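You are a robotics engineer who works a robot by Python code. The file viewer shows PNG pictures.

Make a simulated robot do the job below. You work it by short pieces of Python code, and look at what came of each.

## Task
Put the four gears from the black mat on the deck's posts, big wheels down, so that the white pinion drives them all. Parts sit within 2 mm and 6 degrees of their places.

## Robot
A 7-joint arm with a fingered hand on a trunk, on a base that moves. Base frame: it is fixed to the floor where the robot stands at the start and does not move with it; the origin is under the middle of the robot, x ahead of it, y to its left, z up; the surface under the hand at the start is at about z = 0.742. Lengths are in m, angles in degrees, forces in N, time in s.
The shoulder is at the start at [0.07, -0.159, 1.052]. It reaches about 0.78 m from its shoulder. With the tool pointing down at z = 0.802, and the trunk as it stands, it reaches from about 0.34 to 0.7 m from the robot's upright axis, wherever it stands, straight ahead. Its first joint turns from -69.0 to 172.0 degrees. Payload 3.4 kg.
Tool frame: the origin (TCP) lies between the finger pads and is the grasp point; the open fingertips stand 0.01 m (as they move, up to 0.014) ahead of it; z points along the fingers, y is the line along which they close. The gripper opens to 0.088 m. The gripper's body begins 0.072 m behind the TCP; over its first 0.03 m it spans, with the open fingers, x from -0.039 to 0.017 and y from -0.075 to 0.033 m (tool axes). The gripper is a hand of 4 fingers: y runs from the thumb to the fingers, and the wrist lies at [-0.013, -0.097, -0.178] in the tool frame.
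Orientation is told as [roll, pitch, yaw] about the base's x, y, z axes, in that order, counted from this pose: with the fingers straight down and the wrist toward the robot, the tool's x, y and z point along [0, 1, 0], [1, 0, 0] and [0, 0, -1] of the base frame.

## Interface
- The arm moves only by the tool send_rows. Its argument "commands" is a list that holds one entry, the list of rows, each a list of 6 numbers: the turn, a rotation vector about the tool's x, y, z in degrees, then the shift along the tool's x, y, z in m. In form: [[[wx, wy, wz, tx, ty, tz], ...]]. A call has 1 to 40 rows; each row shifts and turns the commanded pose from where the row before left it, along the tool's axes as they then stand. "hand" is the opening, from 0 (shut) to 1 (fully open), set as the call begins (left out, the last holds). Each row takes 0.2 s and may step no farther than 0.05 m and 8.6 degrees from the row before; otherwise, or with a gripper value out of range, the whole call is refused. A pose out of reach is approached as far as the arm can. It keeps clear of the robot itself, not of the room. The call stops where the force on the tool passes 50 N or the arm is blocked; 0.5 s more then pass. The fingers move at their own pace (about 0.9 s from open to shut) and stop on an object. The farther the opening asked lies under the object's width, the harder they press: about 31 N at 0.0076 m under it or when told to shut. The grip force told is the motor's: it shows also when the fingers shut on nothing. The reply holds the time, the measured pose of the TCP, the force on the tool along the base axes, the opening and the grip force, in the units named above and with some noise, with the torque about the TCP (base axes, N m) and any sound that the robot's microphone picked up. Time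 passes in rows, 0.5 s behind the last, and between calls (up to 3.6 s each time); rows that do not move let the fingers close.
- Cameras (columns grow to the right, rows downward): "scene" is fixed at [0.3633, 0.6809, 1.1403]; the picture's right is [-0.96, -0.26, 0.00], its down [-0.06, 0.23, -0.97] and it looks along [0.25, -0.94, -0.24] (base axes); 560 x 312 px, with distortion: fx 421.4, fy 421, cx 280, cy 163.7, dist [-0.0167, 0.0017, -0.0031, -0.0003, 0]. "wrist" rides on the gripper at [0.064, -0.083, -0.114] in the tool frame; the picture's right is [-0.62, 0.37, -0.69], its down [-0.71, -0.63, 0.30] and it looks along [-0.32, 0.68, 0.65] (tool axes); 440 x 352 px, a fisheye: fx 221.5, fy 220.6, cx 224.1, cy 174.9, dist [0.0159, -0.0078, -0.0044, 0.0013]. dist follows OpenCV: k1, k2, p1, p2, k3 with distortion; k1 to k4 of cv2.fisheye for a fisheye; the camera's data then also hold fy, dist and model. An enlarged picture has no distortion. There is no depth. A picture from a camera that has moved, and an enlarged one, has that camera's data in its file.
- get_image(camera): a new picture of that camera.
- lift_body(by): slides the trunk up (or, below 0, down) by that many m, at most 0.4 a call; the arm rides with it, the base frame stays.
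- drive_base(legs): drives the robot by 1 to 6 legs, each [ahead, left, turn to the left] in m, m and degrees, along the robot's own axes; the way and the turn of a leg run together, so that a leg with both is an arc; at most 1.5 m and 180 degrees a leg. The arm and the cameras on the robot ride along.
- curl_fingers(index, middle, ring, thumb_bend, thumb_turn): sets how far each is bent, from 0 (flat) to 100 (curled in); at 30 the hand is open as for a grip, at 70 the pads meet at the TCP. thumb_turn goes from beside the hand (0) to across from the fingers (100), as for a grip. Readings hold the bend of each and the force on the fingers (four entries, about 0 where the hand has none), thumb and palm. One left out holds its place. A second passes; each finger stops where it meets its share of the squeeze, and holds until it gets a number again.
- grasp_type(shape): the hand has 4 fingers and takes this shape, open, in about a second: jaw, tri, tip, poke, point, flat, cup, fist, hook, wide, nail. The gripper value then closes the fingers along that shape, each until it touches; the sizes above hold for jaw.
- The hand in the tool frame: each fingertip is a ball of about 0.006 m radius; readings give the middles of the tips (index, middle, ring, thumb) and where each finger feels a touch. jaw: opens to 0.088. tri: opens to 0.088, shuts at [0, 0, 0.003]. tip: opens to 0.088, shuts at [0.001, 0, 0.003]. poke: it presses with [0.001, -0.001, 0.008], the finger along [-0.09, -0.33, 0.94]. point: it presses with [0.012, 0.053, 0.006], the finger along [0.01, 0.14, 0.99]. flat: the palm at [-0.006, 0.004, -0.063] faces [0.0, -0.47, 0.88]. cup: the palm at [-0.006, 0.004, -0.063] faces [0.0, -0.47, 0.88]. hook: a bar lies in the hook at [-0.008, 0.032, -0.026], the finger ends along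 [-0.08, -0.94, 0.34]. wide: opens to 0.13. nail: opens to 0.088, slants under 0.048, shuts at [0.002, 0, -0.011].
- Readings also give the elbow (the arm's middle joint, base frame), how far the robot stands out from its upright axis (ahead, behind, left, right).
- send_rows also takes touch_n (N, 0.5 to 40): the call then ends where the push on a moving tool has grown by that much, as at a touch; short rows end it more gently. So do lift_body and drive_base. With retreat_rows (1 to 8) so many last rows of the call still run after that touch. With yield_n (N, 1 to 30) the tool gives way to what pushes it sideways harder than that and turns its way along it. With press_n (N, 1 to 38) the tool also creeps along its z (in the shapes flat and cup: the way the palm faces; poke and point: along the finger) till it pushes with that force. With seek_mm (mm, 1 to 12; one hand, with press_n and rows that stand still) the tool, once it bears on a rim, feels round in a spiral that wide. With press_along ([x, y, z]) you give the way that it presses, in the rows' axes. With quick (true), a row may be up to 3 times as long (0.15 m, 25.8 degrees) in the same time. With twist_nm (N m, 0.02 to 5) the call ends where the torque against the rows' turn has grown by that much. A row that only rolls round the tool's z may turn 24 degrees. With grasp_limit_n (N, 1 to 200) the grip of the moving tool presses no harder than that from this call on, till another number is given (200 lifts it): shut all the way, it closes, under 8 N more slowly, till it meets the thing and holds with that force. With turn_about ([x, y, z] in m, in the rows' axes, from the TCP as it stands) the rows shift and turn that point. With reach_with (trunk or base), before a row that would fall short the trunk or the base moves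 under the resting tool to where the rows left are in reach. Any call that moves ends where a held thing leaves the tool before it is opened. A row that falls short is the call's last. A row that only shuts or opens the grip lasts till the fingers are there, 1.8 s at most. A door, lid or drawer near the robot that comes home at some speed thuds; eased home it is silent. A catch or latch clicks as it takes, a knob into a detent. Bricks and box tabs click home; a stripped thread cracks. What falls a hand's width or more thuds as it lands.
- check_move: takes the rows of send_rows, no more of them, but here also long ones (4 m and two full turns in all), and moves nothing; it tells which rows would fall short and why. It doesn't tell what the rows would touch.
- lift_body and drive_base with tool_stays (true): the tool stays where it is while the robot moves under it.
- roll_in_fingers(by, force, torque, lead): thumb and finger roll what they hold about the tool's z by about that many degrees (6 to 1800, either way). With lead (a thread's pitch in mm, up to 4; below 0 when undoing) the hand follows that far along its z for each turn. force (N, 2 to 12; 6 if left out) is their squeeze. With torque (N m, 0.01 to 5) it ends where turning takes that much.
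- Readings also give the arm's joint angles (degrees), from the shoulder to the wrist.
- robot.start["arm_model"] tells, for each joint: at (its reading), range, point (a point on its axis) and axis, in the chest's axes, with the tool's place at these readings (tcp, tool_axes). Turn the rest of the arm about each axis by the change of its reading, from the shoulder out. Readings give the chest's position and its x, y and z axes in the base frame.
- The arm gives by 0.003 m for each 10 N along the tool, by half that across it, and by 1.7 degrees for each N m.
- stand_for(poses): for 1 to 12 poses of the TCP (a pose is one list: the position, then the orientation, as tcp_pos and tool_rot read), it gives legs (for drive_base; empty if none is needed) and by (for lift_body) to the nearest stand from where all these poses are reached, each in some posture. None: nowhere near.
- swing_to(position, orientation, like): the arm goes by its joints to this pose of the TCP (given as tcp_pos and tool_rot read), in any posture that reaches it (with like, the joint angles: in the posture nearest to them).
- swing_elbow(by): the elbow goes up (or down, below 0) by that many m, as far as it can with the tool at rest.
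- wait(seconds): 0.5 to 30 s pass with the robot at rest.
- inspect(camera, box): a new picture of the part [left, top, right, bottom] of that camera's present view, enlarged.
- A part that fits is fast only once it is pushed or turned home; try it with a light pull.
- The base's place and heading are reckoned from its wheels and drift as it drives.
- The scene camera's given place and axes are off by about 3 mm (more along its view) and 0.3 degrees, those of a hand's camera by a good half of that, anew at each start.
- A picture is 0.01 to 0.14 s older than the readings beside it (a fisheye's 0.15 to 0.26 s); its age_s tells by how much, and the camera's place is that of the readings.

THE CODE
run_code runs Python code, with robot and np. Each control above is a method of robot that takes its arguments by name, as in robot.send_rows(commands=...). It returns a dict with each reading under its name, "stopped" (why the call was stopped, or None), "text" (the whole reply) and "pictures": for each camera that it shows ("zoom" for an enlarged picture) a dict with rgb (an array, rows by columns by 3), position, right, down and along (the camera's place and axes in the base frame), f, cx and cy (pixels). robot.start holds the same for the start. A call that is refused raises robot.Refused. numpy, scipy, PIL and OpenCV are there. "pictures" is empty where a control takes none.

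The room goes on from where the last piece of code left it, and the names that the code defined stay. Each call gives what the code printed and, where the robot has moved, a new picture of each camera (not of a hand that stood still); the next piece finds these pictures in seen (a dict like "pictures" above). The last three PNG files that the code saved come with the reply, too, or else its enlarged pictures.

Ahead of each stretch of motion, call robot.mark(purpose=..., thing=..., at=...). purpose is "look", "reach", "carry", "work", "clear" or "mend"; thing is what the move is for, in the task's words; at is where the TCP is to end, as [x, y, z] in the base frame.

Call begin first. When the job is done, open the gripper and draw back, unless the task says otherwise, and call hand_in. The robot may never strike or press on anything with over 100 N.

Request:
begin()

```text
The code runs in /workdir/runs/start0.
t: 0.0
tcp_pos: [0.5242, -0.1636, 1.0251]
tool_rot: [0.1, -0.1, 0.0]
wrist_force: [0.5, -0.3, 0.0]
ft_torque: [-0.04, 0.03, 0.01]
opening: 0.0877
finger_force: 0.0
shape: jaw
bend: [30.0, 30.0, 30.0, 30.0, 97.0]
finger forces: [0.1, 0.1, 0.1, 0.0, 0.0, 0.0]
fingertips: [[0.0048, 0.0485, 0.0012], [-0.0089, 0.0501, 0.0041], [-0.0226, 0.049, -0.0005], [-0.0002, -0.0502, 0.0009]]
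joint angles: [166.9, 16.3, 8.7, 106.5, -37.5, -28.8, 27.0]
elbow: [0.1571, -0.234, 1.3076]
trunk travel left (down, up): [-0.675, 0.165]
robot x, y, heading: [-0.0032, -0.0016, 0.3]
stands out: [0.588, 0.225, 0.222, 0.295]
chest position: [0.001, -0.0004, 1.052]
chest axes: [[1.0, 0.0, -0.0004], [0.0, 1.0, 0.001], [0.0004, -0.001, 1.0]]
at 0 s; pictures: scene, wrist
```

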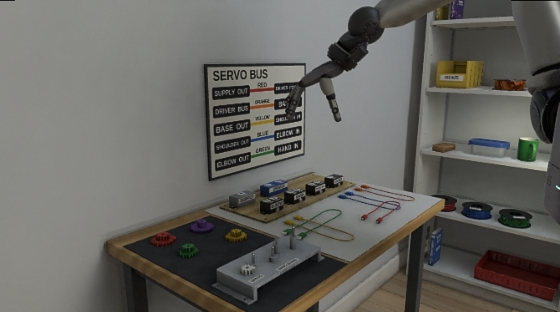

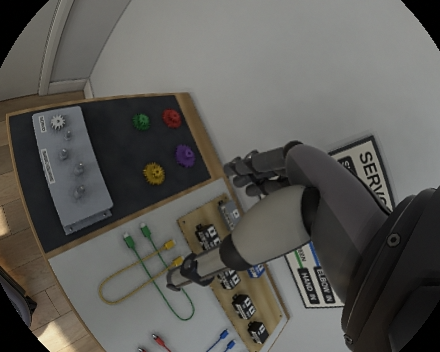

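```python
import numpy as np, cv2, json
from PIL import Image
s=robot.start
print({k:v for k,v in s.items() if k not in('pictures','text')})
for k,p in s['pictures'].items():
    print(k,{a:b for a,b in p.items() if a!='rgb'})
Z={}
def zoom(name,cam,box):
    r=robot.inspect(camera=cam,box=box)
    p=r['pictures']['zoom']; Z[name]=p
    print(name,p['rgb'].shape,{a:b for a,b in p.items() if a!='rgb'})
    Image.fromarray(p['rgb']).save(name+'.png')
    return p
zoom('s_deck','scene',[210,225,330,310])
zoom('s_gears','scene',[140,205,260,275])
zoom('w_deck','wrist',[10,100,130,240])
```

```text
{'stopped': None, 't': 0.0, 'tcp_pos': [0.5242, -0.1636, 1.0251], 'tool_rot': [0.1, -0.1, 0.0], 'wrist_force': [0.5, -0.3, 0.0], 'ft_torque': [-0.04, 0.03, 0.01], 'opening': 0.0877, 'finger_force': 0.0, 'shape': 'jaw', 'bend': [30.0, 30.0, 30.0, 30.0, 97.0], 'finger forces': [0.1, 0.1, 0.1, 0.0, 0.0, 0.0], 'fingertips': [[0.0048, 0.0485, 0.0012], [-0.0089, 0.0501, 0.0041], [-0.0226, 0.049, -0.0005], [-0.0002, -0.0502, 0.0009]], 'joint angles': [166.9, 16.3, 8.7, 106.5, -37.5, -28.8, 27.0], 'elbow': [0.1571, -0.234, 1.3076], 'trunk travel left (down, up)': [-0.675, 0.165], 'robot x, y, heading': [-0.0032, -0.0016, 0.3], 'stands out': [0.588, 0.225, 0.222, 0.295], 'chest position': [0.001, -0.0004, 1.052], 'chest axes': [[1.0, 0.0, -0.0004], [0.0, 1.0, 0.001], [0.0004, -0.001, 1.0]], 'arm_model': {'at': [166.88, 16.25, 8.72, 106.51, -37.53, -28.82, 27.02], 'range': [[-66.0, 170.0], [-23.0, 147.0], [-147.0, 147.0], [2.0, 144.0], [-164.0, 164.0], [-115.0, 115.0], [-172.0, 172.0]], 'point': [[0.0696, -0.0911, 0.0004], [0.0696, -0.1577, 0.0005], [0.0878, -0.1811, 0.079], [0.1582, -0.2316, 0.2569], [0.2535, -0.2176, 0.2398], [0.4265, -0.1741, 0.1521], [0.4596, -0.1742, 0.1082]], 'axis':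 [[0.0, -1.0, 0.001], [0.974, -0.0002, -0.2266], [0.2175, -0.2789, 0.9353], [-0.085, 0.9492, 0.3029], [0.8705, 0.2187, -0.441], [0.3628, -0.8905, 0.2745], [0.6023, -0.0007, -0.7983]], 'slides': [False, False, False, False, False, False, False], 'tcp': [0.5235, -0.1617, -0.0257], 'tool_axes': [[-0.0001, 1.0, -0.001], [1.0, 0.0001, 0.0006], [0.0006, -0.001, -1.0]]}}
scene {'position': array([0.3633, 0.6809, 1.1403]), 'right': array([-0.9649, -0.2626,  0.    ]), 'down': array([-0.0636,  0.2339, -0.9702]), 'along': array([ 0.2548, -0.9361, -0.2424]), 'f': 421.4, 'cx': 280.0, 'cy': 163.7, 'fy': 421.0, 'dist': array([-0.0167,  0.0017, -0.0031, -0.0003,  0.    ]), 'model': 'radial', 'age_s': 0.102}
wrist {'position': array([ 0.4406, -0.0999,  1.1396]), 'right': array([ 0.3685, -0.6209,  0.6919]), 'down': array([-0.6308, -0.7137, -0.3045]), 'along': array([ 0.6828, -0.3243, -0.6546]), 'f': 221.5, 'cx': 224.1, 'cy': 174.9, 'fy': 220.6, 'dist': array([ 0.0159, -0.0078, -0.0044,  0.0013]), 'model': 'fisheye', 'age_s': 0.176}
s_deck (312, 560, 3) {'position': array([0.3633, 0.6809, 1.1403]), 'right': array([-0.9649, -0.2626,  0.    ]), 'down': array([-0.0636,  0.2339, -0.9702]), 'along': array([ 0.2548, -0.9361, -0.2424]), 'f': 1531.0, 'cx': 316.4, 'cy': -223.4, 'age_s': 0.102}
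s_gears (312, 560, 3) {'position': array([0.3633, 0.6809, 1.1403]), 'right': array([-0.9649, -0.2626,  0.    ]), 'down': array([-0.0636,  0.2339, -0.9702]), 'along': array([ 0.2548, -0.9361, -0.2424]), 'f': 1857.1, 'cx': 633.8, 'cy': -182.4, 'age_s': 0.102}
w_deck (440, 440, 3) {'position': array([ 0.4406, -0.0999,  1.1396]), 'right': array([ 0.3685, -0.6209,  0.6919]), 'down': array([-0.6308, -0.7137, -0.3045]), 'along': array([ 0.6828, -0.3243, -0.6546]), 'f': 405.9, 'cx': 622.9, 'cy': 235.8, 'age_s': 0.176}
at 0 s; pictures: s_deck.png, s_gears.png, w_deck.png
```

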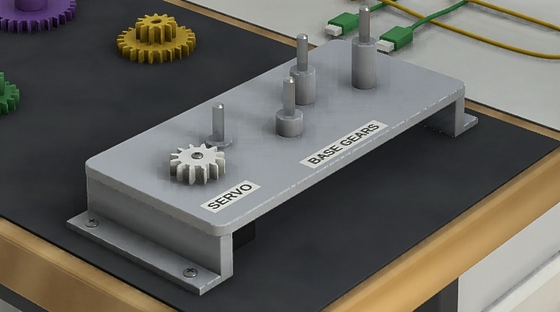

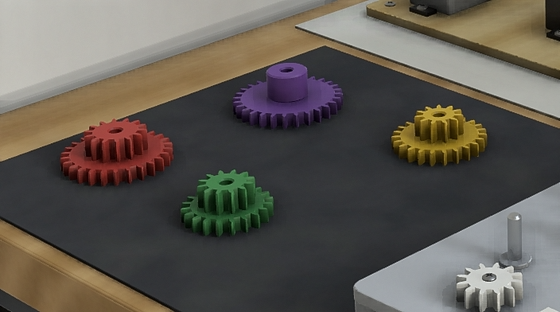

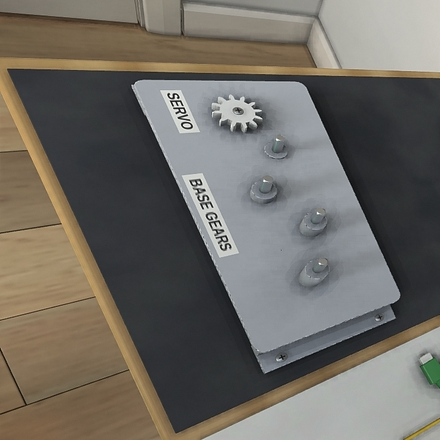

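```python
zoom('w_gears','wrist',[122,96,206,194])
zoom('w_posts','wrist',[42,108,110,205])
zoom('s_posts','scene',[236,228,302,280])
```

```text
w_gears (440, 440, 3) {'position': array([ 0.4406, -0.0999,  1.1396]), 'right': array([ 0.3685, -0.6209,  0.6919]), 'down': array([-0.6308, -0.7137, -0.3045]), 'along': array([ 0.6828, -0.3243, -0.6546]), 'f': 887.2, 'cx': 486.3, 'cy': 357.1, 'age_s': 0.176}
w_posts (440, 440, 3) {'position': array([ 0.4406, -0.0999,  1.1396]), 'right': array([ 0.3685, -0.6209,  0.6919]), 'down': array([-0.6308, -0.7137, -0.3045]), 'along': array([ 0.6828, -0.3243, -0.6546]), 'f': 746.8, 'cx': 846.9, 'cy': 306.6, 'age_s': 0.176}
s_posts (312, 560, 3) {'position': array([0.3633, 0.6809, 1.1403]), 'right': array([-0.9649, -0.2626,  0.    ]), 'down': array([-0.0636,  0.2339, -0.9702]), 'along': array([ 0.2548, -0.9361, -0.2424]), 'f': 2506.9, 'cx': 345.4, 'cy': -383.7, 'age_s': 0.102}
at 0 s; pictures: w_gears.png, w_posts.png, s_posts.png
```

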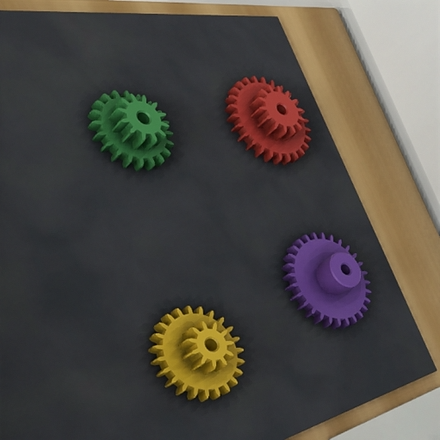

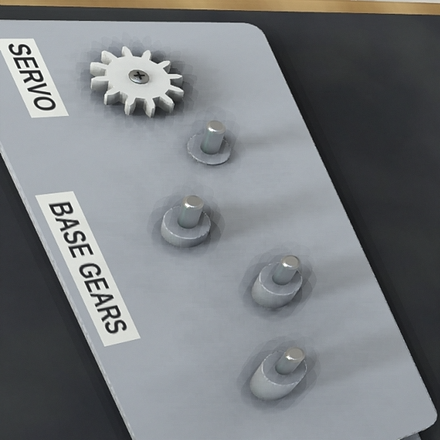

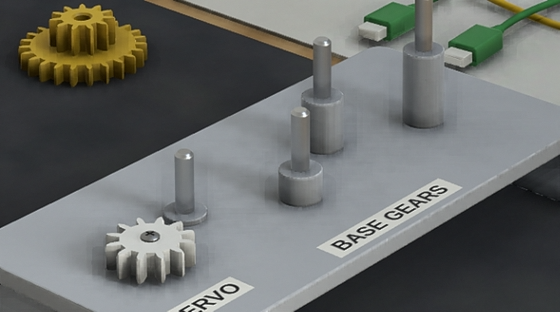

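```python
import io,contextlib
def zq(name,cam,box,save=True):
    r=robot.inspect(camera=cam,box=box)
    p=r['pictures']['zoom']; Z[name]=p
    if save: Image.fromarray(p['rgb']).save(name+'.png')
    return p
def montage(names,fn,cols=2,sc=1):
    ims=[Z[n]['rgb'] if isinstance(n,str) else n for n in names]
    if sc!=1: ims=[cv2.resize(i,None,fx=sc,fy=sc,interpolation=cv2.INTER_CUBIC) for i in ims]
    h=max(i.shape[0] for i in ims); w=max(i.shape[1] for i in ims)
    rows=(len(ims)+cols-1)//cols
    M=np.zeros((rows*h,cols*w,3),np.uint8)
    for k,i in enumerate(ims):
        M[(k//cols)*h:(k//cols)*h+i.shape[0],(k%cols)*w:(k%cols)*w+i.shape[1]]=i
    Image.fromarray(M).save(fn)
for n,(u,v) in dict(g=(142,122),r=(172,118),p=(185,155),y=(153,173)).items():
    zq('w_'+n,'wrist',[u-16,v-16,u+16,v+16],False)
montage(['w_g','w_r','w_p','w_y'],'m1.png')
for n,(u,v) in dict(g=(188,250),r=(163,239),p=(202,226),y=(236,235)).items():
    zq('s_'+n,'scene',[u-22,v-12,u+22,v+12],False)
montage(['s_g','s_r','s_p','s_y'],'m2.png')
for n in Z: print(n,Z[n]['f'],Z[n]['cx'],Z[n]['cy'])
```

```text
s_deck 1531.0 316.4 -223.4
s_gears 1857.1 633.8 -182.4
w_deck 405.9 622.9 235.8
w_gears 887.2 486.3 357.1
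w_posts 746.8 846.9 306.6
s_posts 2506.9 345.4 -383.7
w_g 1641.4 876.0 645.9
w_r 1641.4 626.3 665.1
w_p 1641.4 515.8 371.4
w_y 1641.4 768.4 234.6
s_g 5337.7 1448.7 -943.0
s_r 5327.7 1763.5 -801.7
s_p 5347.9 1271.8 -638.5
s_y 5347.9 839.3 -752.2
at 0 s; pictures: m1.png, m2.png
```

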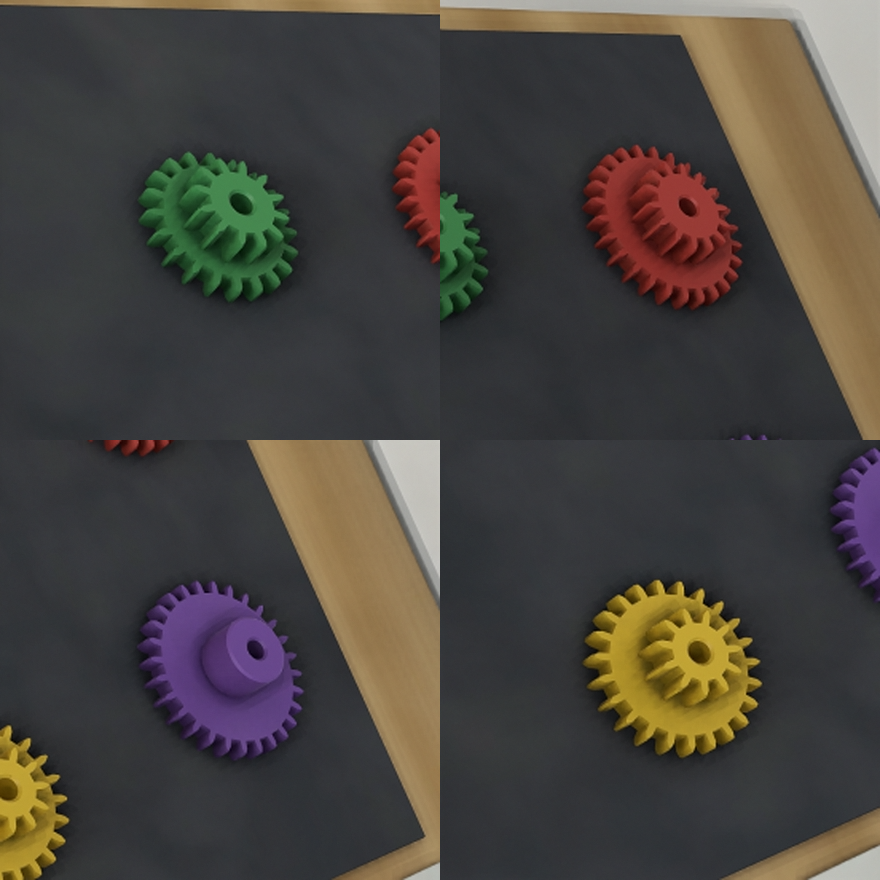

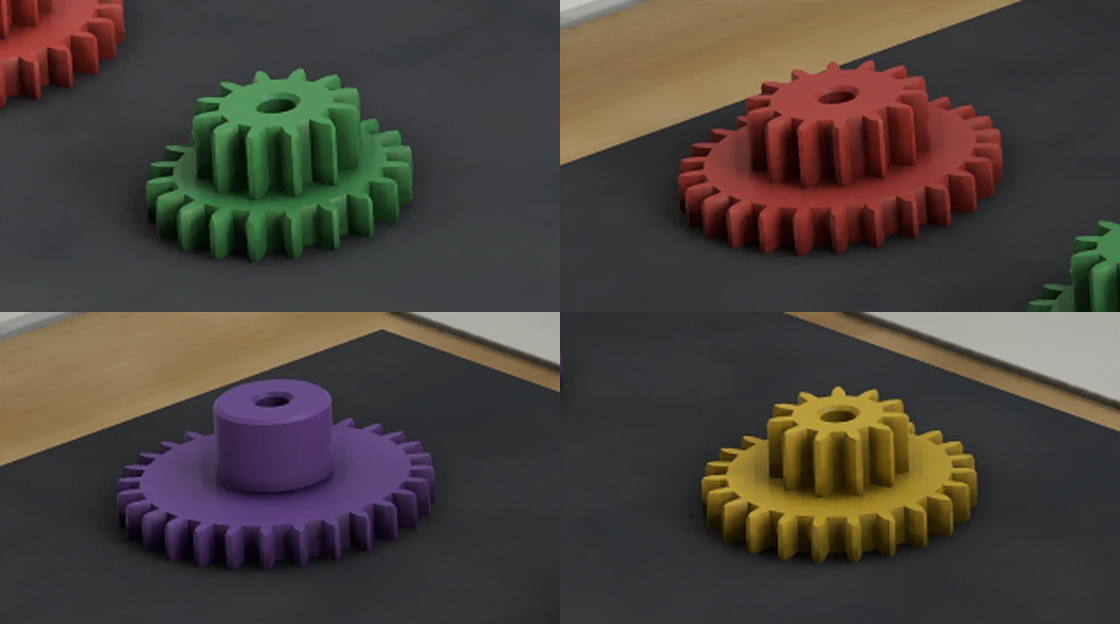

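```python
def ray(p,u,v):
    d=p['along']+p['right']*(u-p['cx'])/p['f']+p['down']*(v-p['cy'])/p['f']
    return np.array(p['position'],float),d/np.linalg.norm(d)
def tri(rs):
    A=np.zeros((3,3));b=np.zeros(3)
    for o,d in rs:
        M=np.eye(3)-np.outer(d,d);A+=M;b+=M@o
    x=np.linalg.solve(A,b)
    return x,[np.linalg.norm(np.cross(x-o,d)) for o,d in rs]
def onz(p,u,v,z):
    o,d=ray(p,u,v);return o+d*(z-o[2])/d[2]
def proj(p,X):
    X=np.asarray(X,float)-p['position']
    zc=X@p['along']
    return np.stack([p['cx']+p['f']*(X@p['right'])/zc,p['cy']+p['f']*(X@p['down'])/zc],-1)
np.set_printoptions(precision=4,suppress=True,linewidth=150)
W=dict(g=(241,204),r=(247.5,205.5),p=(255.5,210),y=(259.5,212.5))
S=dict(g=(276,103),r=(276,96),p=(272,88),y=(277,103))
G0={}
for n in W:
    x,e=tri([ray(Z['w_'+n],*W[n]),ray(Z['s_'+n],*S[n])]);print(n,x,np.array(e));G0[n]=x
PW=[(139,76),(214,127),(192,202),(290,262),(294,354)]
PS=[('s_posts',150,236),('s_posts',184,152),('s_posts',300,111),('s_posts',322,40),('s_deck',365,7)]
P0=[]
for a,b in zip(PW,PS):
    x,e=tri([ray(Z['w_posts'],*a),ray(Z[b[0]],*b[1:])]);print(x,np.array(e));P0.append(x)
P0=np.array(P0);print(np.linalg.norm(np.diff(P0[:,:2],axis=0),axis=1))
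zq('s_pA','scene',[238,244,282,280],False)
zq('s_pB','scene',[260,224,304,268],False)
zq('w_pA','wrist',[50,112,82,144],False)
zq('w_pB','wrist',[58,140,90,172],False)
zq('w_pC','wrist',[66,164,98,196],False)
montage(['s_pA','s_pB'],'m1.png',sc=1.5)
montage(['w_pA','w_pB','w_pC'],'m2.png',cols=3)
```

```text
g [ 0.7623 -0.051   0.7598] [0.0005 0.0005]
r [ 0.844  -0.0901  0.7601] [0.0002 0.0002]
p [ 0.7923 -0.1796  0.7636] [0.0002 0.0002]
y [ 0.6946 -0.1536  0.7593] [0.0003 0.0003]
[0.5966 0.0429 0.7815] [0.0005 0.0005]
[0.5963 0.011  0.7934] [0.0008 0.0008]
[ 0.5657 -0.0109  0.8011] [0.0006 0.0006]
[ 0.569  -0.0478  0.8089] [0.0005 0.0005]
[ 0.5415 -0.0754  0.8172] [0.0003 0.0003]
[0.0319 0.0376 0.0371 0.039 ]
at 0 s; pictures: m1.png, m2.png
```

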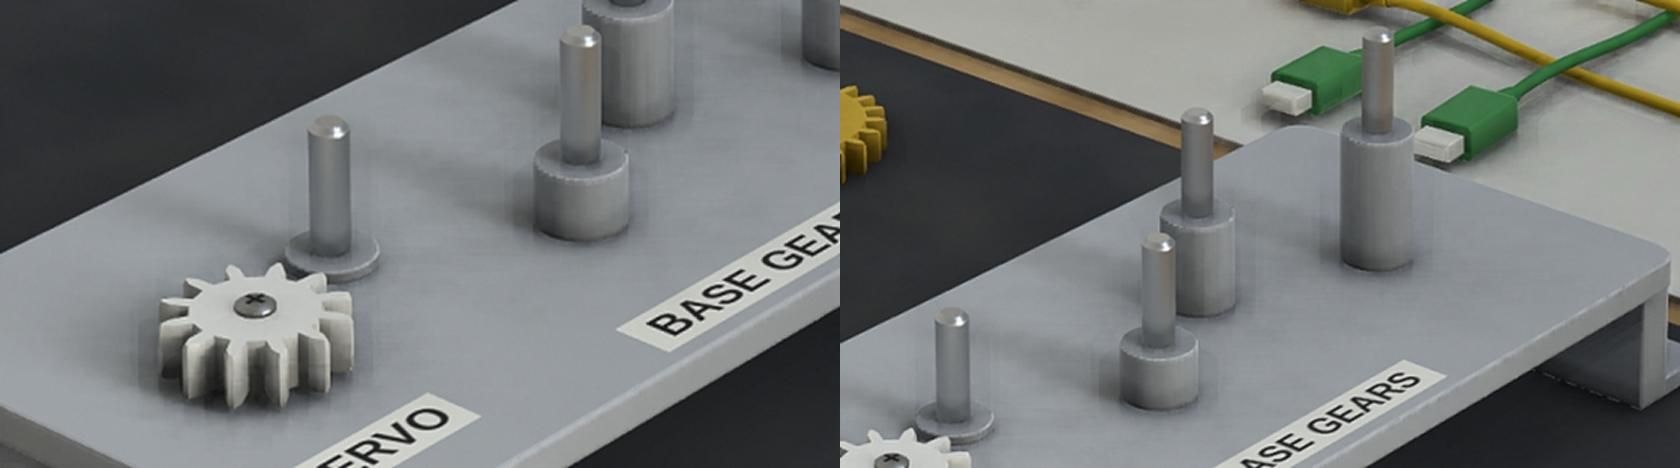

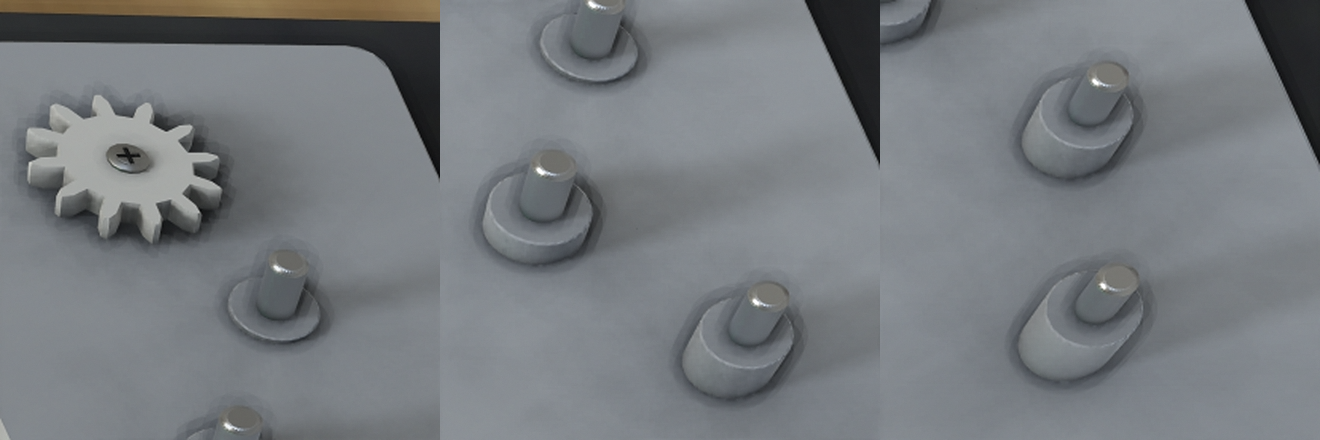

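```python
def rect(p,c,z,half=0.035,n=440):
    # top view: image up = +x, image left = +y
    a=np.linspace(half,-half,n)
    X,Y=np.meshgrid(a,a,indexing='ij')
    P=np.stack([c[0]+X,c[1]+Y,np.full_like(X,z)],-1)
    uv=proj(p,P).astype(np.float32)
    return cv2.remap(p['rgb'],uv[...,0],uv[...,1],cv2.INTER_CUBIC)
ims=[];ims2=[]
for n in 'gryp':
    c=G0[n]
    ims.append(rect(Z['w_'+n],c,c[2],0.035))
    ims2.append(rect(Z['w_'+n],c,0.748,0.035))
montage(ims+ims2,'m1.png',cols=4)
ims=[];ims2=[]
for n in 'gryp':
    c=G0[n]
    ims.append(rect(Z['s_'+n],c,c[2],0.035))
    ims2.append(rect(Z['s_'+n],c,0.748,0.035))
montage(ims+ims2,'m2.png',cols=4)
```

```text
at 0 s; pictures: m1.png, m2.png
```

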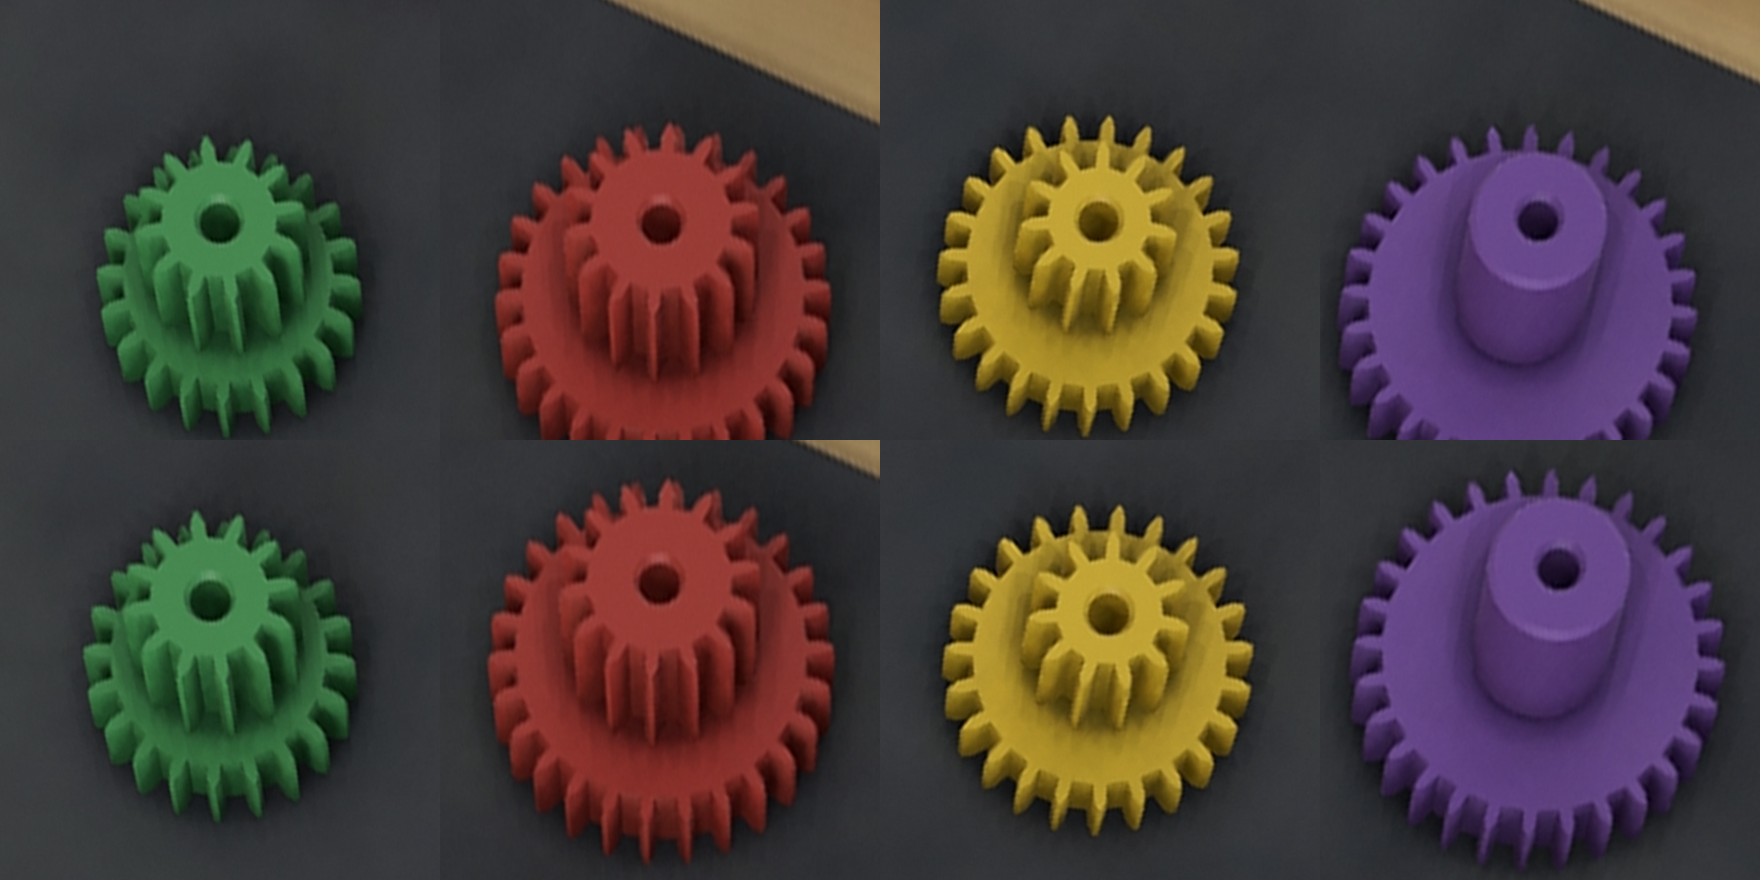

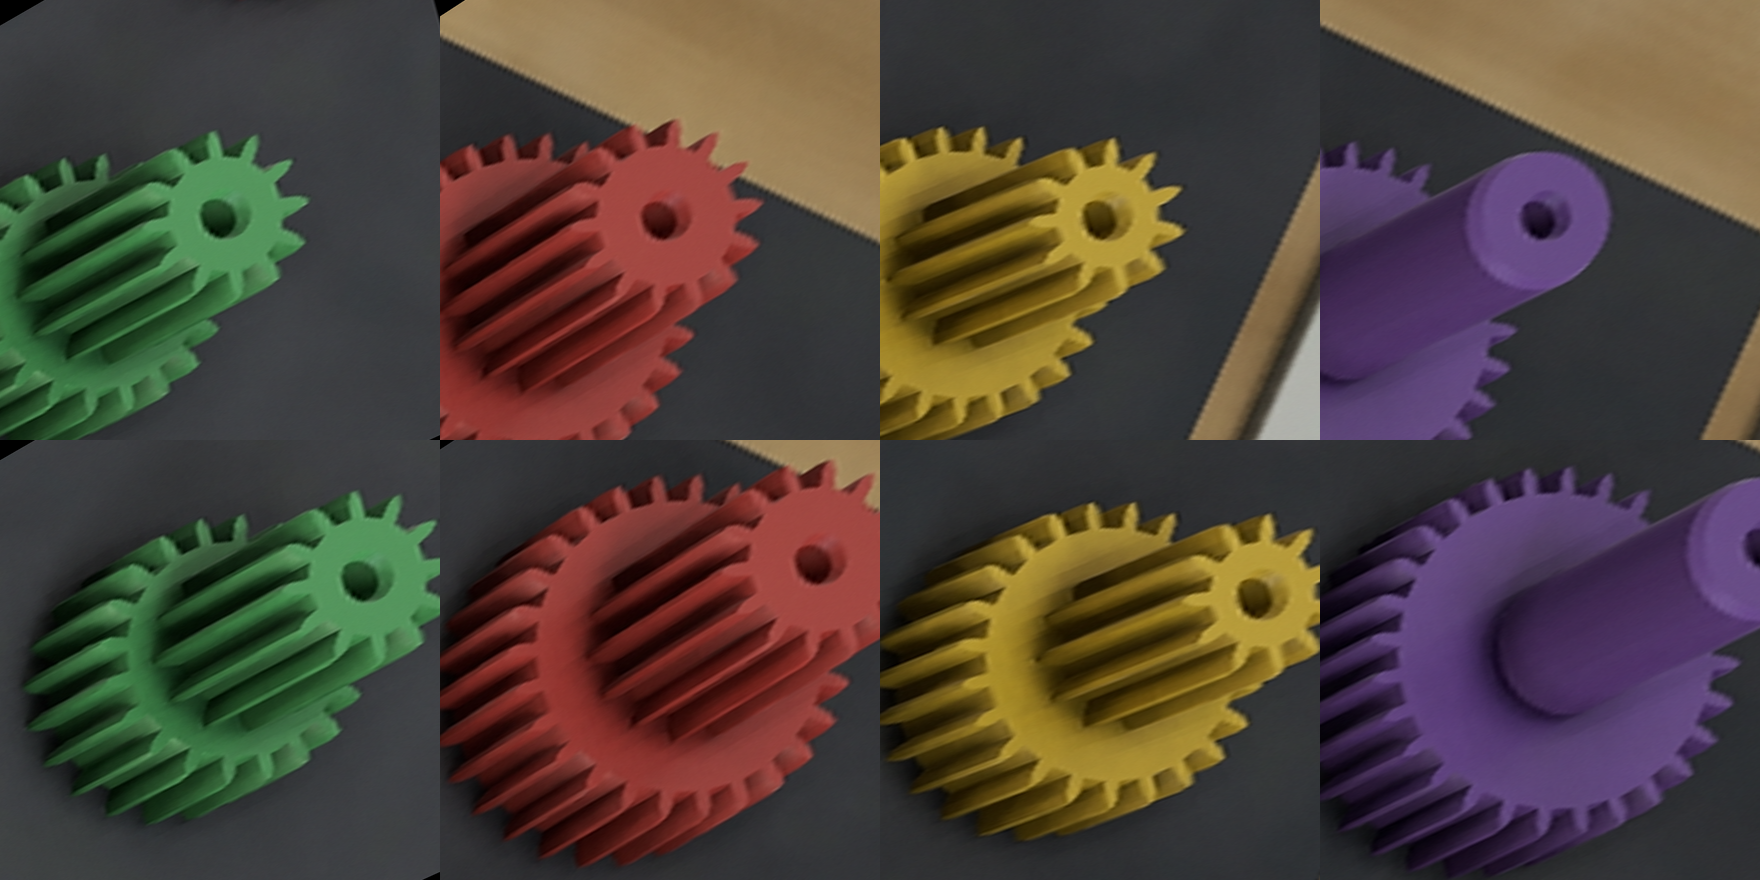

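```python
def ring(p,c,z,r,n=720):
    a=np.arange(n)*2*np.pi/n
    P=np.stack([c[0]+r*np.cos(a),c[1]+r*np.sin(a),np.full(n,z)],-1)
    uv=proj(p,P).astype(np.float32)
    im=cv2.remap(p['rgb'],uv[None,:,0],uv[None,:,1],cv2.INTER_LINEAR)[0].astype(float)
    return a,im
def spec(p,c,z,r,lo=8,hi=34):
    a,im=ring(p,c,z,r); g=im.max(1); g-=g.mean()
    F=[(abs((g*np.exp(-1j*k*a)).mean()),k,np.degrees(-np.angle((g*np.exp(-1j*k*a)).mean()))/k) for k in range(lo,hi)]
    F.sort(reverse=True); return [(round(x[0],1),x[1],round(x[2],1)) for x in F[:2]]
for n,rb,rs in (('g',20,12),('r',26,14),('y',23,11),('p',28,None)):
    c=G0[n]
    print(n,'big',spec(Z['w_'+n],c,0.748,rb*1e-3-0.0005,16),'small',spec(Z['w_'+n],c,c[2],rs*1e-3-0.0005) if rs else None)
print('pinion',spec(Z['w_pA'],P0[0],0.7805,0.012))
# top view of the table from the wrist picture
def fproj(p,X):
    X=np.asarray(X,float)-p['position']
    x=X@p['right'];y=X@p['down'];z=X@p['along']
    r=np.hypot(x,y);th=np.arctan2(r,z);k=p['dist']
    td=th*(1+k[0]*th**2+k[1]*th**4+k[2]*th**6+k[3]*th**8)
    return np.stack([p['cx']+p['f']*td*x/r,p['cy']+p['fy']*td*y/r],-1)
pw=s['pictures']['wrist']
xs=np.linspace(1.1,0.3,800);ys=np.linspace(0.3,-0.7,1000)
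X,Y=np.meshgrid(xs,ys,indexing='ij')
uv=fproj(pw,np.stack([X,Y,np.full_like(X,0.742)],-1)).astype(np.float32)
top=cv2.remap(pw['rgb'],uv[...,0],uv[...,1],cv2.INTER_CUBIC)
for x in np.arange(0.3,1.11,0.1):
    cv2.line(top,(0,int((1.1-x)*1000)),(999,int((1.1-x)*1000)),(255,255,0),1);cv2.putText(top,'%.1f'%x,(2,int((1.1-x)*1000)-2),0,0.5,(255,0,0),1)
for y in np.arange(-0.7,0.31,0.1):
    cv2.line(top,(int((0.3-y)*1000),0),(int((0.3-y)*1000),799),(255,255,0),1);cv2.putText(top,'%.1f'%y,(int((0.3-y)*1000)+2,14),0,0.5,(255,0,0),1)
Image.fromarray(top).save('m1.png')
for yaw in (0,-25):
    poses=[[*G0[n][:2],0.762,0,0,yaw] for n in 'gryp']+[[*P0[i][:2],P0[i][2]+0.03,0,0,yaw] for i in range(1,5)]+[[*G0['r'][:2],0.84,0,0,yaw]]
    poses=[[float(v) for v in q] for q in poses]
    r=robot.stand_for(poses=poses);print(r['text'])
```

```text
g big [(np.float64(13.1), 20, np.float64(-3.4)), (np.float64(4.7), 22, np.float64(-7.9))] small [(np.float64(17.5), 12, np.float64(9.5)), (np.float64(7.8), 11, np.float64(15.3))]
r big [(np.float64(18.3), 26, np.float64(-4.8)), (np.float64(6.8), 27, np.float64(-4.5))] small [(np.float64(17.7), 14, np.float64(-6.6)), (np.float64(6.2), 15, np.float64(-11.3))]
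y big [(np.float64(33.0), 23, np.float64(-7.6)), (np.float64(7.3), 22, np.float64(-6.8))] small [(np.float64(22.7), 11, np.float64(-3.4)), (np.float64(6.2), 22, np.float64(-3.4))]
p big [(np.float64(18.7), 28, np.float64(-3.8)), (np.float64(7.4), 29, np.float64(-3.4))] small None
pinion [(np.float64(16.7), 12, np.float64(4.2)), (np.float64(12.5), 13, np.float64(-6.8))]
legs: [[0.225, 0.0, 0.0]]
by: -0.2
legs: [[0.225, 0.075, 0.0]]
by: -0.2
at 0 s; pictures: scene, wrist, m1.png
```

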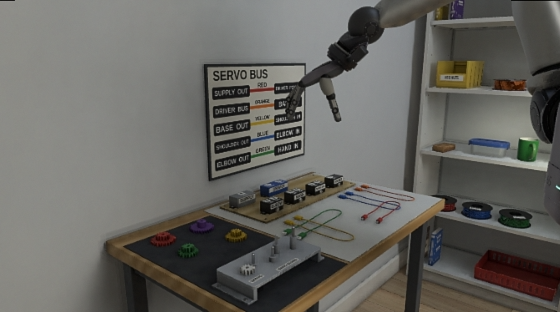

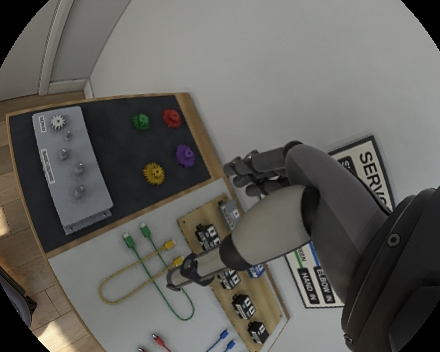

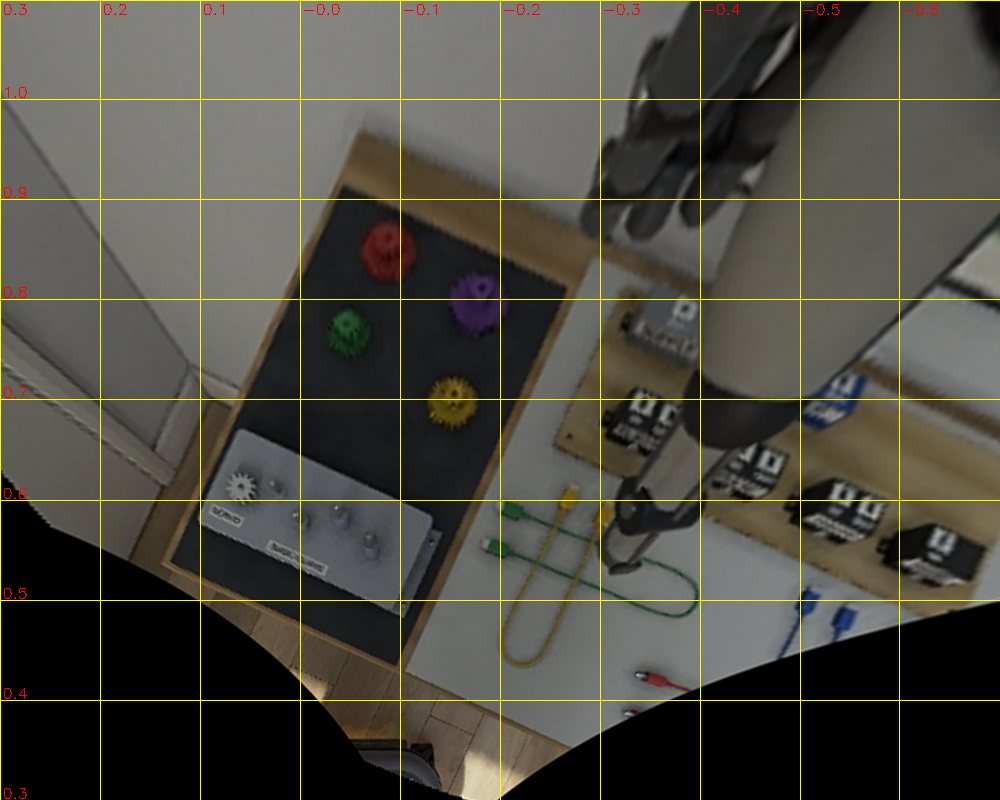

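```python
from scipy.spatial.transform import Rotation as Rot, Slerp
R0=np.array([[0,1,0],[1,0,0],[0,0,-1.]]).T
def Rof(rpy): return Rot.from_euler('xyz',rpy,degrees=True).as_matrix()@R0
def rpyof(R): return Rot.from_matrix(R@R0.T).as_euler('xyz',degrees=True)
def rowbetween(p0,Ra,p1,Rb):
    w=Rot.from_matrix(Ra.T@Rb).as_rotvec(degrees=True)
    t=Ra.T@(np.asarray(p1)-np.asarray(p0))
    return [float(v) for v in (*w,*t)]
def rowsfor(p0,Ra,poses):
    rows=[]
    for p,R in poses:
        rows.append(rowbetween(p0,Ra,p,R));p0,Ra=p,R
    return rows
p_now=np.array(s['tcp_pos']);R_now=Rof(s['tool_rot'])
def test(bx,by,dz,yaw,hd=0):
    Rh=Rot.from_euler('z',-hd,degrees=True).as_matrix()
    seq=[]
    for n,i in (('g',1),('r',2),('y',3),('p',4)):
        seq+=[[*G0[n][:2],0.83],[*G0[n][:2],0.762],[*G0[n][:2],0.84],[*P0[i][:2],P0[i][2]+0.04],[*P0[i][:2],P0[i][2]],[*P0[i][:2],P0[i][2]+0.04]]
    poses=[(Rh@(np.array(q)-[bx,by,dz]),Rof([0,0,yaw-hd])) for q in seq]
    r=robot.check_move(commands=[rowsfor(p_now,R_now,poses)])
    return r
for a in [(0.17,0,0,-25),(0.17,0.05,0,-25),(0.17,0.05,-0.1,-25),(0.2,0.1,-0.05,-25),(0.17,0,-0.1,-10),(0.17,0.05,-0.2,-25)]:
    try:
        r=test(*a);print(a,r['text'],'\n')
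    except Exception as e: print(a,e)
```

```text
(0.17, 0, 0, -25) every row is in reach
fingertips at the last pose, as now bent (base frame): [[0.417, -0.091, 0.856], [0.412, -0.104, 0.855], [0.406, -0.117, 0.858], [0.326, -0.054, 0.857]] 

(0.17, 0.05, 0, -25) would fall short: row 22, 23, 24 (row 22: joint 4 at its end (1 is at the shoulder); short by 0.017 m and 0.0 degrees; the last pose is in reach with the trunk moved by -0.1 m; with reach_with the robot looks for a place from which the rows are in reach)
fingertips at the last pose, as now bent (base frame): [[0.417, -0.141, 0.856], [0.412, -0.154, 0.855], [0.406, -0.167, 0.859], [0.326, -0.104, 0.858]] 

(0.17, 0.05, -0.1, -25) would fall short: row 23 (row 23: joint 4 at its end (1 is at the shoulder); short by 0.03 m and 0.0 degrees; another posture of the arm reaches the last pose; with reach_with the robot looks for a place from which the rows are in reach)
fingertips at the last pose, as now bent (base frame): [[0.418, -0.141, 0.956], [0.413, -0.154, 0.955], [0.407, -0.167, 0.959], [0.326, -0.103, 0.958]] 

(0.2, 0.1, -0.05, -25) would fall short: row 10, 11, 12, 16, 17, 18, 22, 23, 24 (row 10: joint 4 at its end (1 is at the shoulder); short by 0.017 m and 0.0 degrees; the last pose is in reach with the trunk moved by -0.15 m; with reach_with the robot looks for a place from which the rows are in reach)
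fingertips at the last pose, as now bent (base frame): [[0.387, -0.191, 0.907], [0.382, -0.204, 0.906], [0.377, -0.217, 0.909], [0.296, -0.154, 0.908]] 

(0.17, 0, -0.1, -10) would fall short: row 23 (row 23: joint 4 at its end (1 is at the shoulder); short by 0.011 m and 0.0 degrees; another posture of the arm reaches the last pose; with reach_with the robot looks for a place from which the rows are in reach)
fingertips at the last pose, as now bent (base frame): [[0.42, -0.078, 0.956], [0.419, -0.092, 0.955], [0.416, -0.106, 0.958], [0.322, -0.066, 0.957]] 

(0.17, 0.05, -0.2, -25) every row is in reach
fingertips at the last pose, as now bent (base frame): [[0.418, -0.141, 1.056], [0.413, -0.154, 1.055], [0.407, -0.166, 1.059], [0.326, -0.103, 1.058]]
at 0 s; pictures: scene, wrist
```

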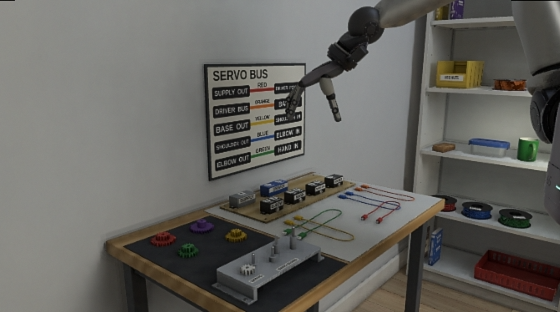

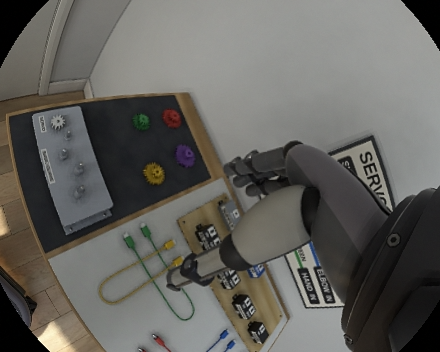

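```python
for bx in (0.11,0.13,0.15,0.17):
  for by in (0,-0.04):
    for yaw in (-35,-25,-12):
        r=test(bx,by,0,yaw);print(bx,by,yaw,r['text'].split('\n')[0][:150])
```

```text
0.11 0 -35 would fall short: row 7, 8, 9 (row 7: the arm is stretched; short by 0.019 m and 0.0 degrees; another posture of the arm reaches the last pose; with r
0.11 0 -25 would fall short: row 7, 8, 9 (row 7: the arm is stretched; short by 0.007 m and 0.0 degrees; the last pose is in reach with the trunk moved by -0.05 
0.11 0 -12 would fall short: row 8 (row 8: the arm is stretched; short by 0.034 m and 0.0 degrees; another posture of the arm reaches the last pose; with reach_w
0.11 -0.04 -35 would fall short: row 7, 8, 9 (row 7: the arm is stretched; short by 0.031 m and 0.0 degrees; another posture of the arm reaches the last pose; with r
0.11 -0.04 -25 would fall short: row 7, 8, 9 (row 7: the arm is stretched; short by 0.018 m and 0.0 degrees; the last pose is in reach with the trunk moved by -0.05 
0.11 -0.04 -12 would fall short: row 7, 8, 9 (row 7: the arm is stretched; short by 0.007 m and 0.0 degrees; the last pose is in reach with the trunk moved by -0.05 
0.13 0 -35 would fall short: row 8 (row 8: the arm is stretched; short by 0.02 m and 0.0 degrees; another posture of the arm reaches the last pose; with reach_wi
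0.13 0 -25 every row is in reach
0.13 0 -12 every row is in reach
0.13 -0.04 -35 would fall short: row 7, 8, 9 (row 7: the arm is stretched; short by 0.006 m and 0.0 degrees; the last pose is in reach with the trunk moved by -0.05 
0.13 -0.04 -25 would fall short: row 8 (row 8: the arm is stretched; short by 0.012 m and 0.0 degrees; the last pose is in reach with the trunk moved by -0.05 m; wit
0.13 -0.04 -12 every row is in reach
0.15 0 -35 every row is in reach
0.15 0 -25 every row is in reach
0.15 0 -12 every row is in reach
0.15 -0.04 -35 every row is in reach
0.15 -0.04 -25 every row is in reach
0.15 -0.04 -12 every row is in reach
0.17 0 -35 every row is in reach
0.17 0 -25 every row is in reach
0.17 0 -12 would fall short: row 22, 24 (row 22: joint 4 at its end (1 is at the shoulder); short by 0.01 m and 0.0 degrees; the last pose is in reach with the t
0.17 -0.04 -35 every row is in reach
0.17 -0.04 -25 every row is in reach
0.17 -0.04 -12 every row is in reach
at 0 s; pictures: scene, wrist
```

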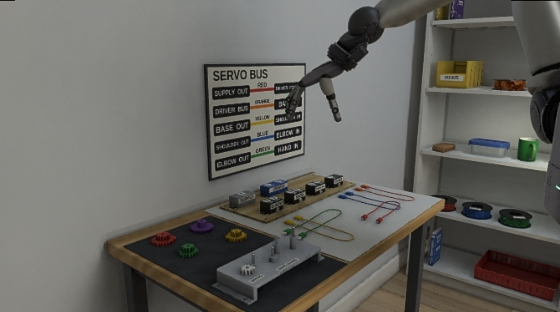

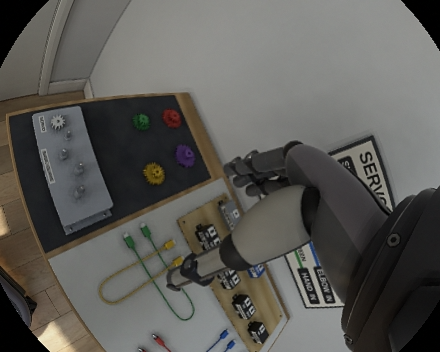

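```python
robot.mark(purpose='reach',thing='green gear',at=[0.679,-0.163,1.025])
r=robot.drive_base(legs=[[0.155,0,0]]);print(r['text'])
r=robot.grasp_type(shape='tri');print(r['text'])
last=r
```

```text
t: 1.7
tcp_pos: [0.6761, -0.1658, 1.0256]
tool_rot: [0.1, 0.0, -0.1]
wrist_force: [-0.7, -0.3, -0.6]
ft_torque: [0.0, 0.01, 0.01]
opening: 0.0877
finger_force: 0.1
shape: jaw
bend: [30.0, 30.0, 30.0, 30.0, 97.0]
finger forces: [0.0, 0.0, 0.0, 0.0, 0.0, 0.0]
fingertips: [[0.0048, 0.0485, 0.0012], [-0.0089, 0.0501, 0.0041], [-0.0226, 0.049, -0.0005], [-0.0002, -0.0502, 0.0009]]
joint angles: [166.8, 16.4, 8.8, 106.4, -37.5, -28.9, 26.9]
elbow: [0.3126, -0.2334, 1.309]
trunk travel left (down, up): [-0.675, 0.165]
robot x, y, heading: [0.1527, 0.002, -0.2]
stands out: [0.589, 0.24, 0.223, 0.296]
chest position: [0.1519, -0.0007, 1.0514]
chest axes: [[1.0, -0.0018, -0.0011], [0.0018, 1.0, 0.0011], [0.0011, -0.0011, 1.0]]
t: 2.6
tcp_pos: [0.6749, -0.1645, 1.0267]
tool_rot: [0.1, -0.1, -0.1]
wrist_force: [0.7, -0.2, 0.4]
ft_torque: [0.01, 0.03, 0.0]
opening: 0.0864
finger_force: 0.0
shape: tri
bend: [31.0, 30.0, 92.0, 30.0, 97.0]
finger forces: [0.0, 0.1, 0.0, 0.0, 0.0, 0.0]
fingertips: [[0.0073, 0.0491, 0.0025], [-0.0073, 0.0509, 0.0031], [-0.0206, -0.0053, -0.0414], [-0.0002, -0.0502, 0.0009]]
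joint angles: [166.9, 16.3, 8.8, 106.4, -37.5, -28.9, 26.9]
elbow: [0.3126, -0.2334, 1.309]
trunk travel left (down, up): [-0.675, 0.165]
robot x, y, heading: [0.1528, 0.002, -0.2]
stands out: [0.588, 0.24, 0.223, 0.296]
chest position: [0.1509, -0.0015, 1.0532]
chest axes: [[1.0, -0.0019, -0.0004], [0.0019, 1.0, 0.001], [0.0004, -0.001, 1.0]]
at 3 s; pictures: scene, wrist
```

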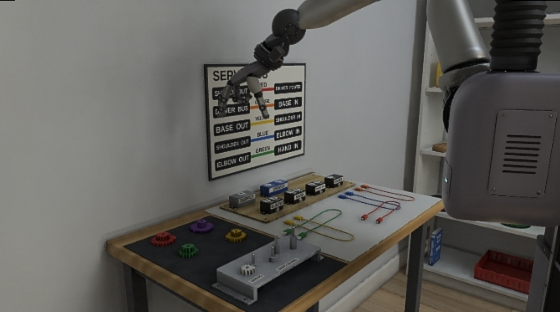

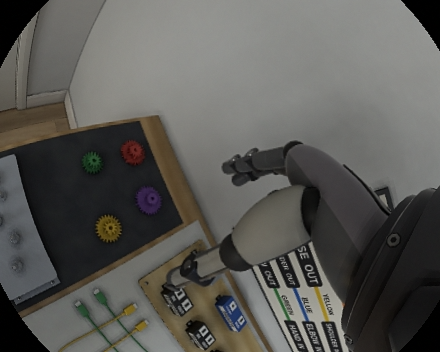

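```python
def rproj(p,X):
    X=np.asarray(X,float)-p['position'];zc=X@p['along']
    x=X@p['right']/zc;y=X@p['down']/zc;k=p['dist'];r2=x*x+y*y
    g=1+k[0]*r2+k[1]*r2*r2
    xd=x*g+2*k[2]*x*y+k[3]*(r2+2*x*x);yd=y*g+k[2]*(r2+2*y*y)+2*k[3]*x*y
    return np.stack([p['cx']+p['f']*xd,p['cy']+p['fy']*yd],-1)
def zat(name,cam,X,half,cur=None):
    cur=cur or seen
    p=cur[cam]
    u,v=(fproj if cam=='wrist' else rproj)(p,X)
    hw,hh=(half,half) if cam=='wrist' else (half,half*312/560)
    Hh,Ww=p['rgb'].shape[:2]
    box=[max(0,int(round(u-hw))),max(0,int(round(v-hh))),min(Ww,int(round(u+hw))),min(Hh,int(round(v+hh)))]
    return zq(name,cam,box,False)
ims=[]
for n in 'gryp':
    p=zat('w2_'+n,'wrist',G0[n]-[0,0,0.008],20);print(p['position'],p['f'])
    im=p['rgb'].copy();u,v=proj(p,G0[n]);cv2.drawMarker(im,(int(round(u)),int(round(v))),(255,255,255),cv2.MARKER_CROSS,12,1);ims.append(im);print(n,u,v)
montage(ims,'m1.png')
zat('w2_tips','wrist',np.array(last['tcp_pos'])+[0.05,0,0],40)
zat('s2_hand','scene',np.array(last['tcp_pos'])+[0.0,0,0.03],60)
montage(['w2_tips','s2_hand'],'m2.png')
```

```text
[ 0.5915 -0.0995  1.1396] 1641.4
g 244.31952115077274 210.36657548706506
[ 0.5915 -0.0995  1.1396] 1641.4
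r 239.3685291121867 216.442654513927
[ 0.5915 -0.0995  1.1396] 1641.4
y 250.23889783419804 201.092769518645
[ 0.5915 -0.0995  1.1396] 1641.4
p 244.25813102666018 208.18370572824307
at 3 s; pictures: m1.png, m2.png
```

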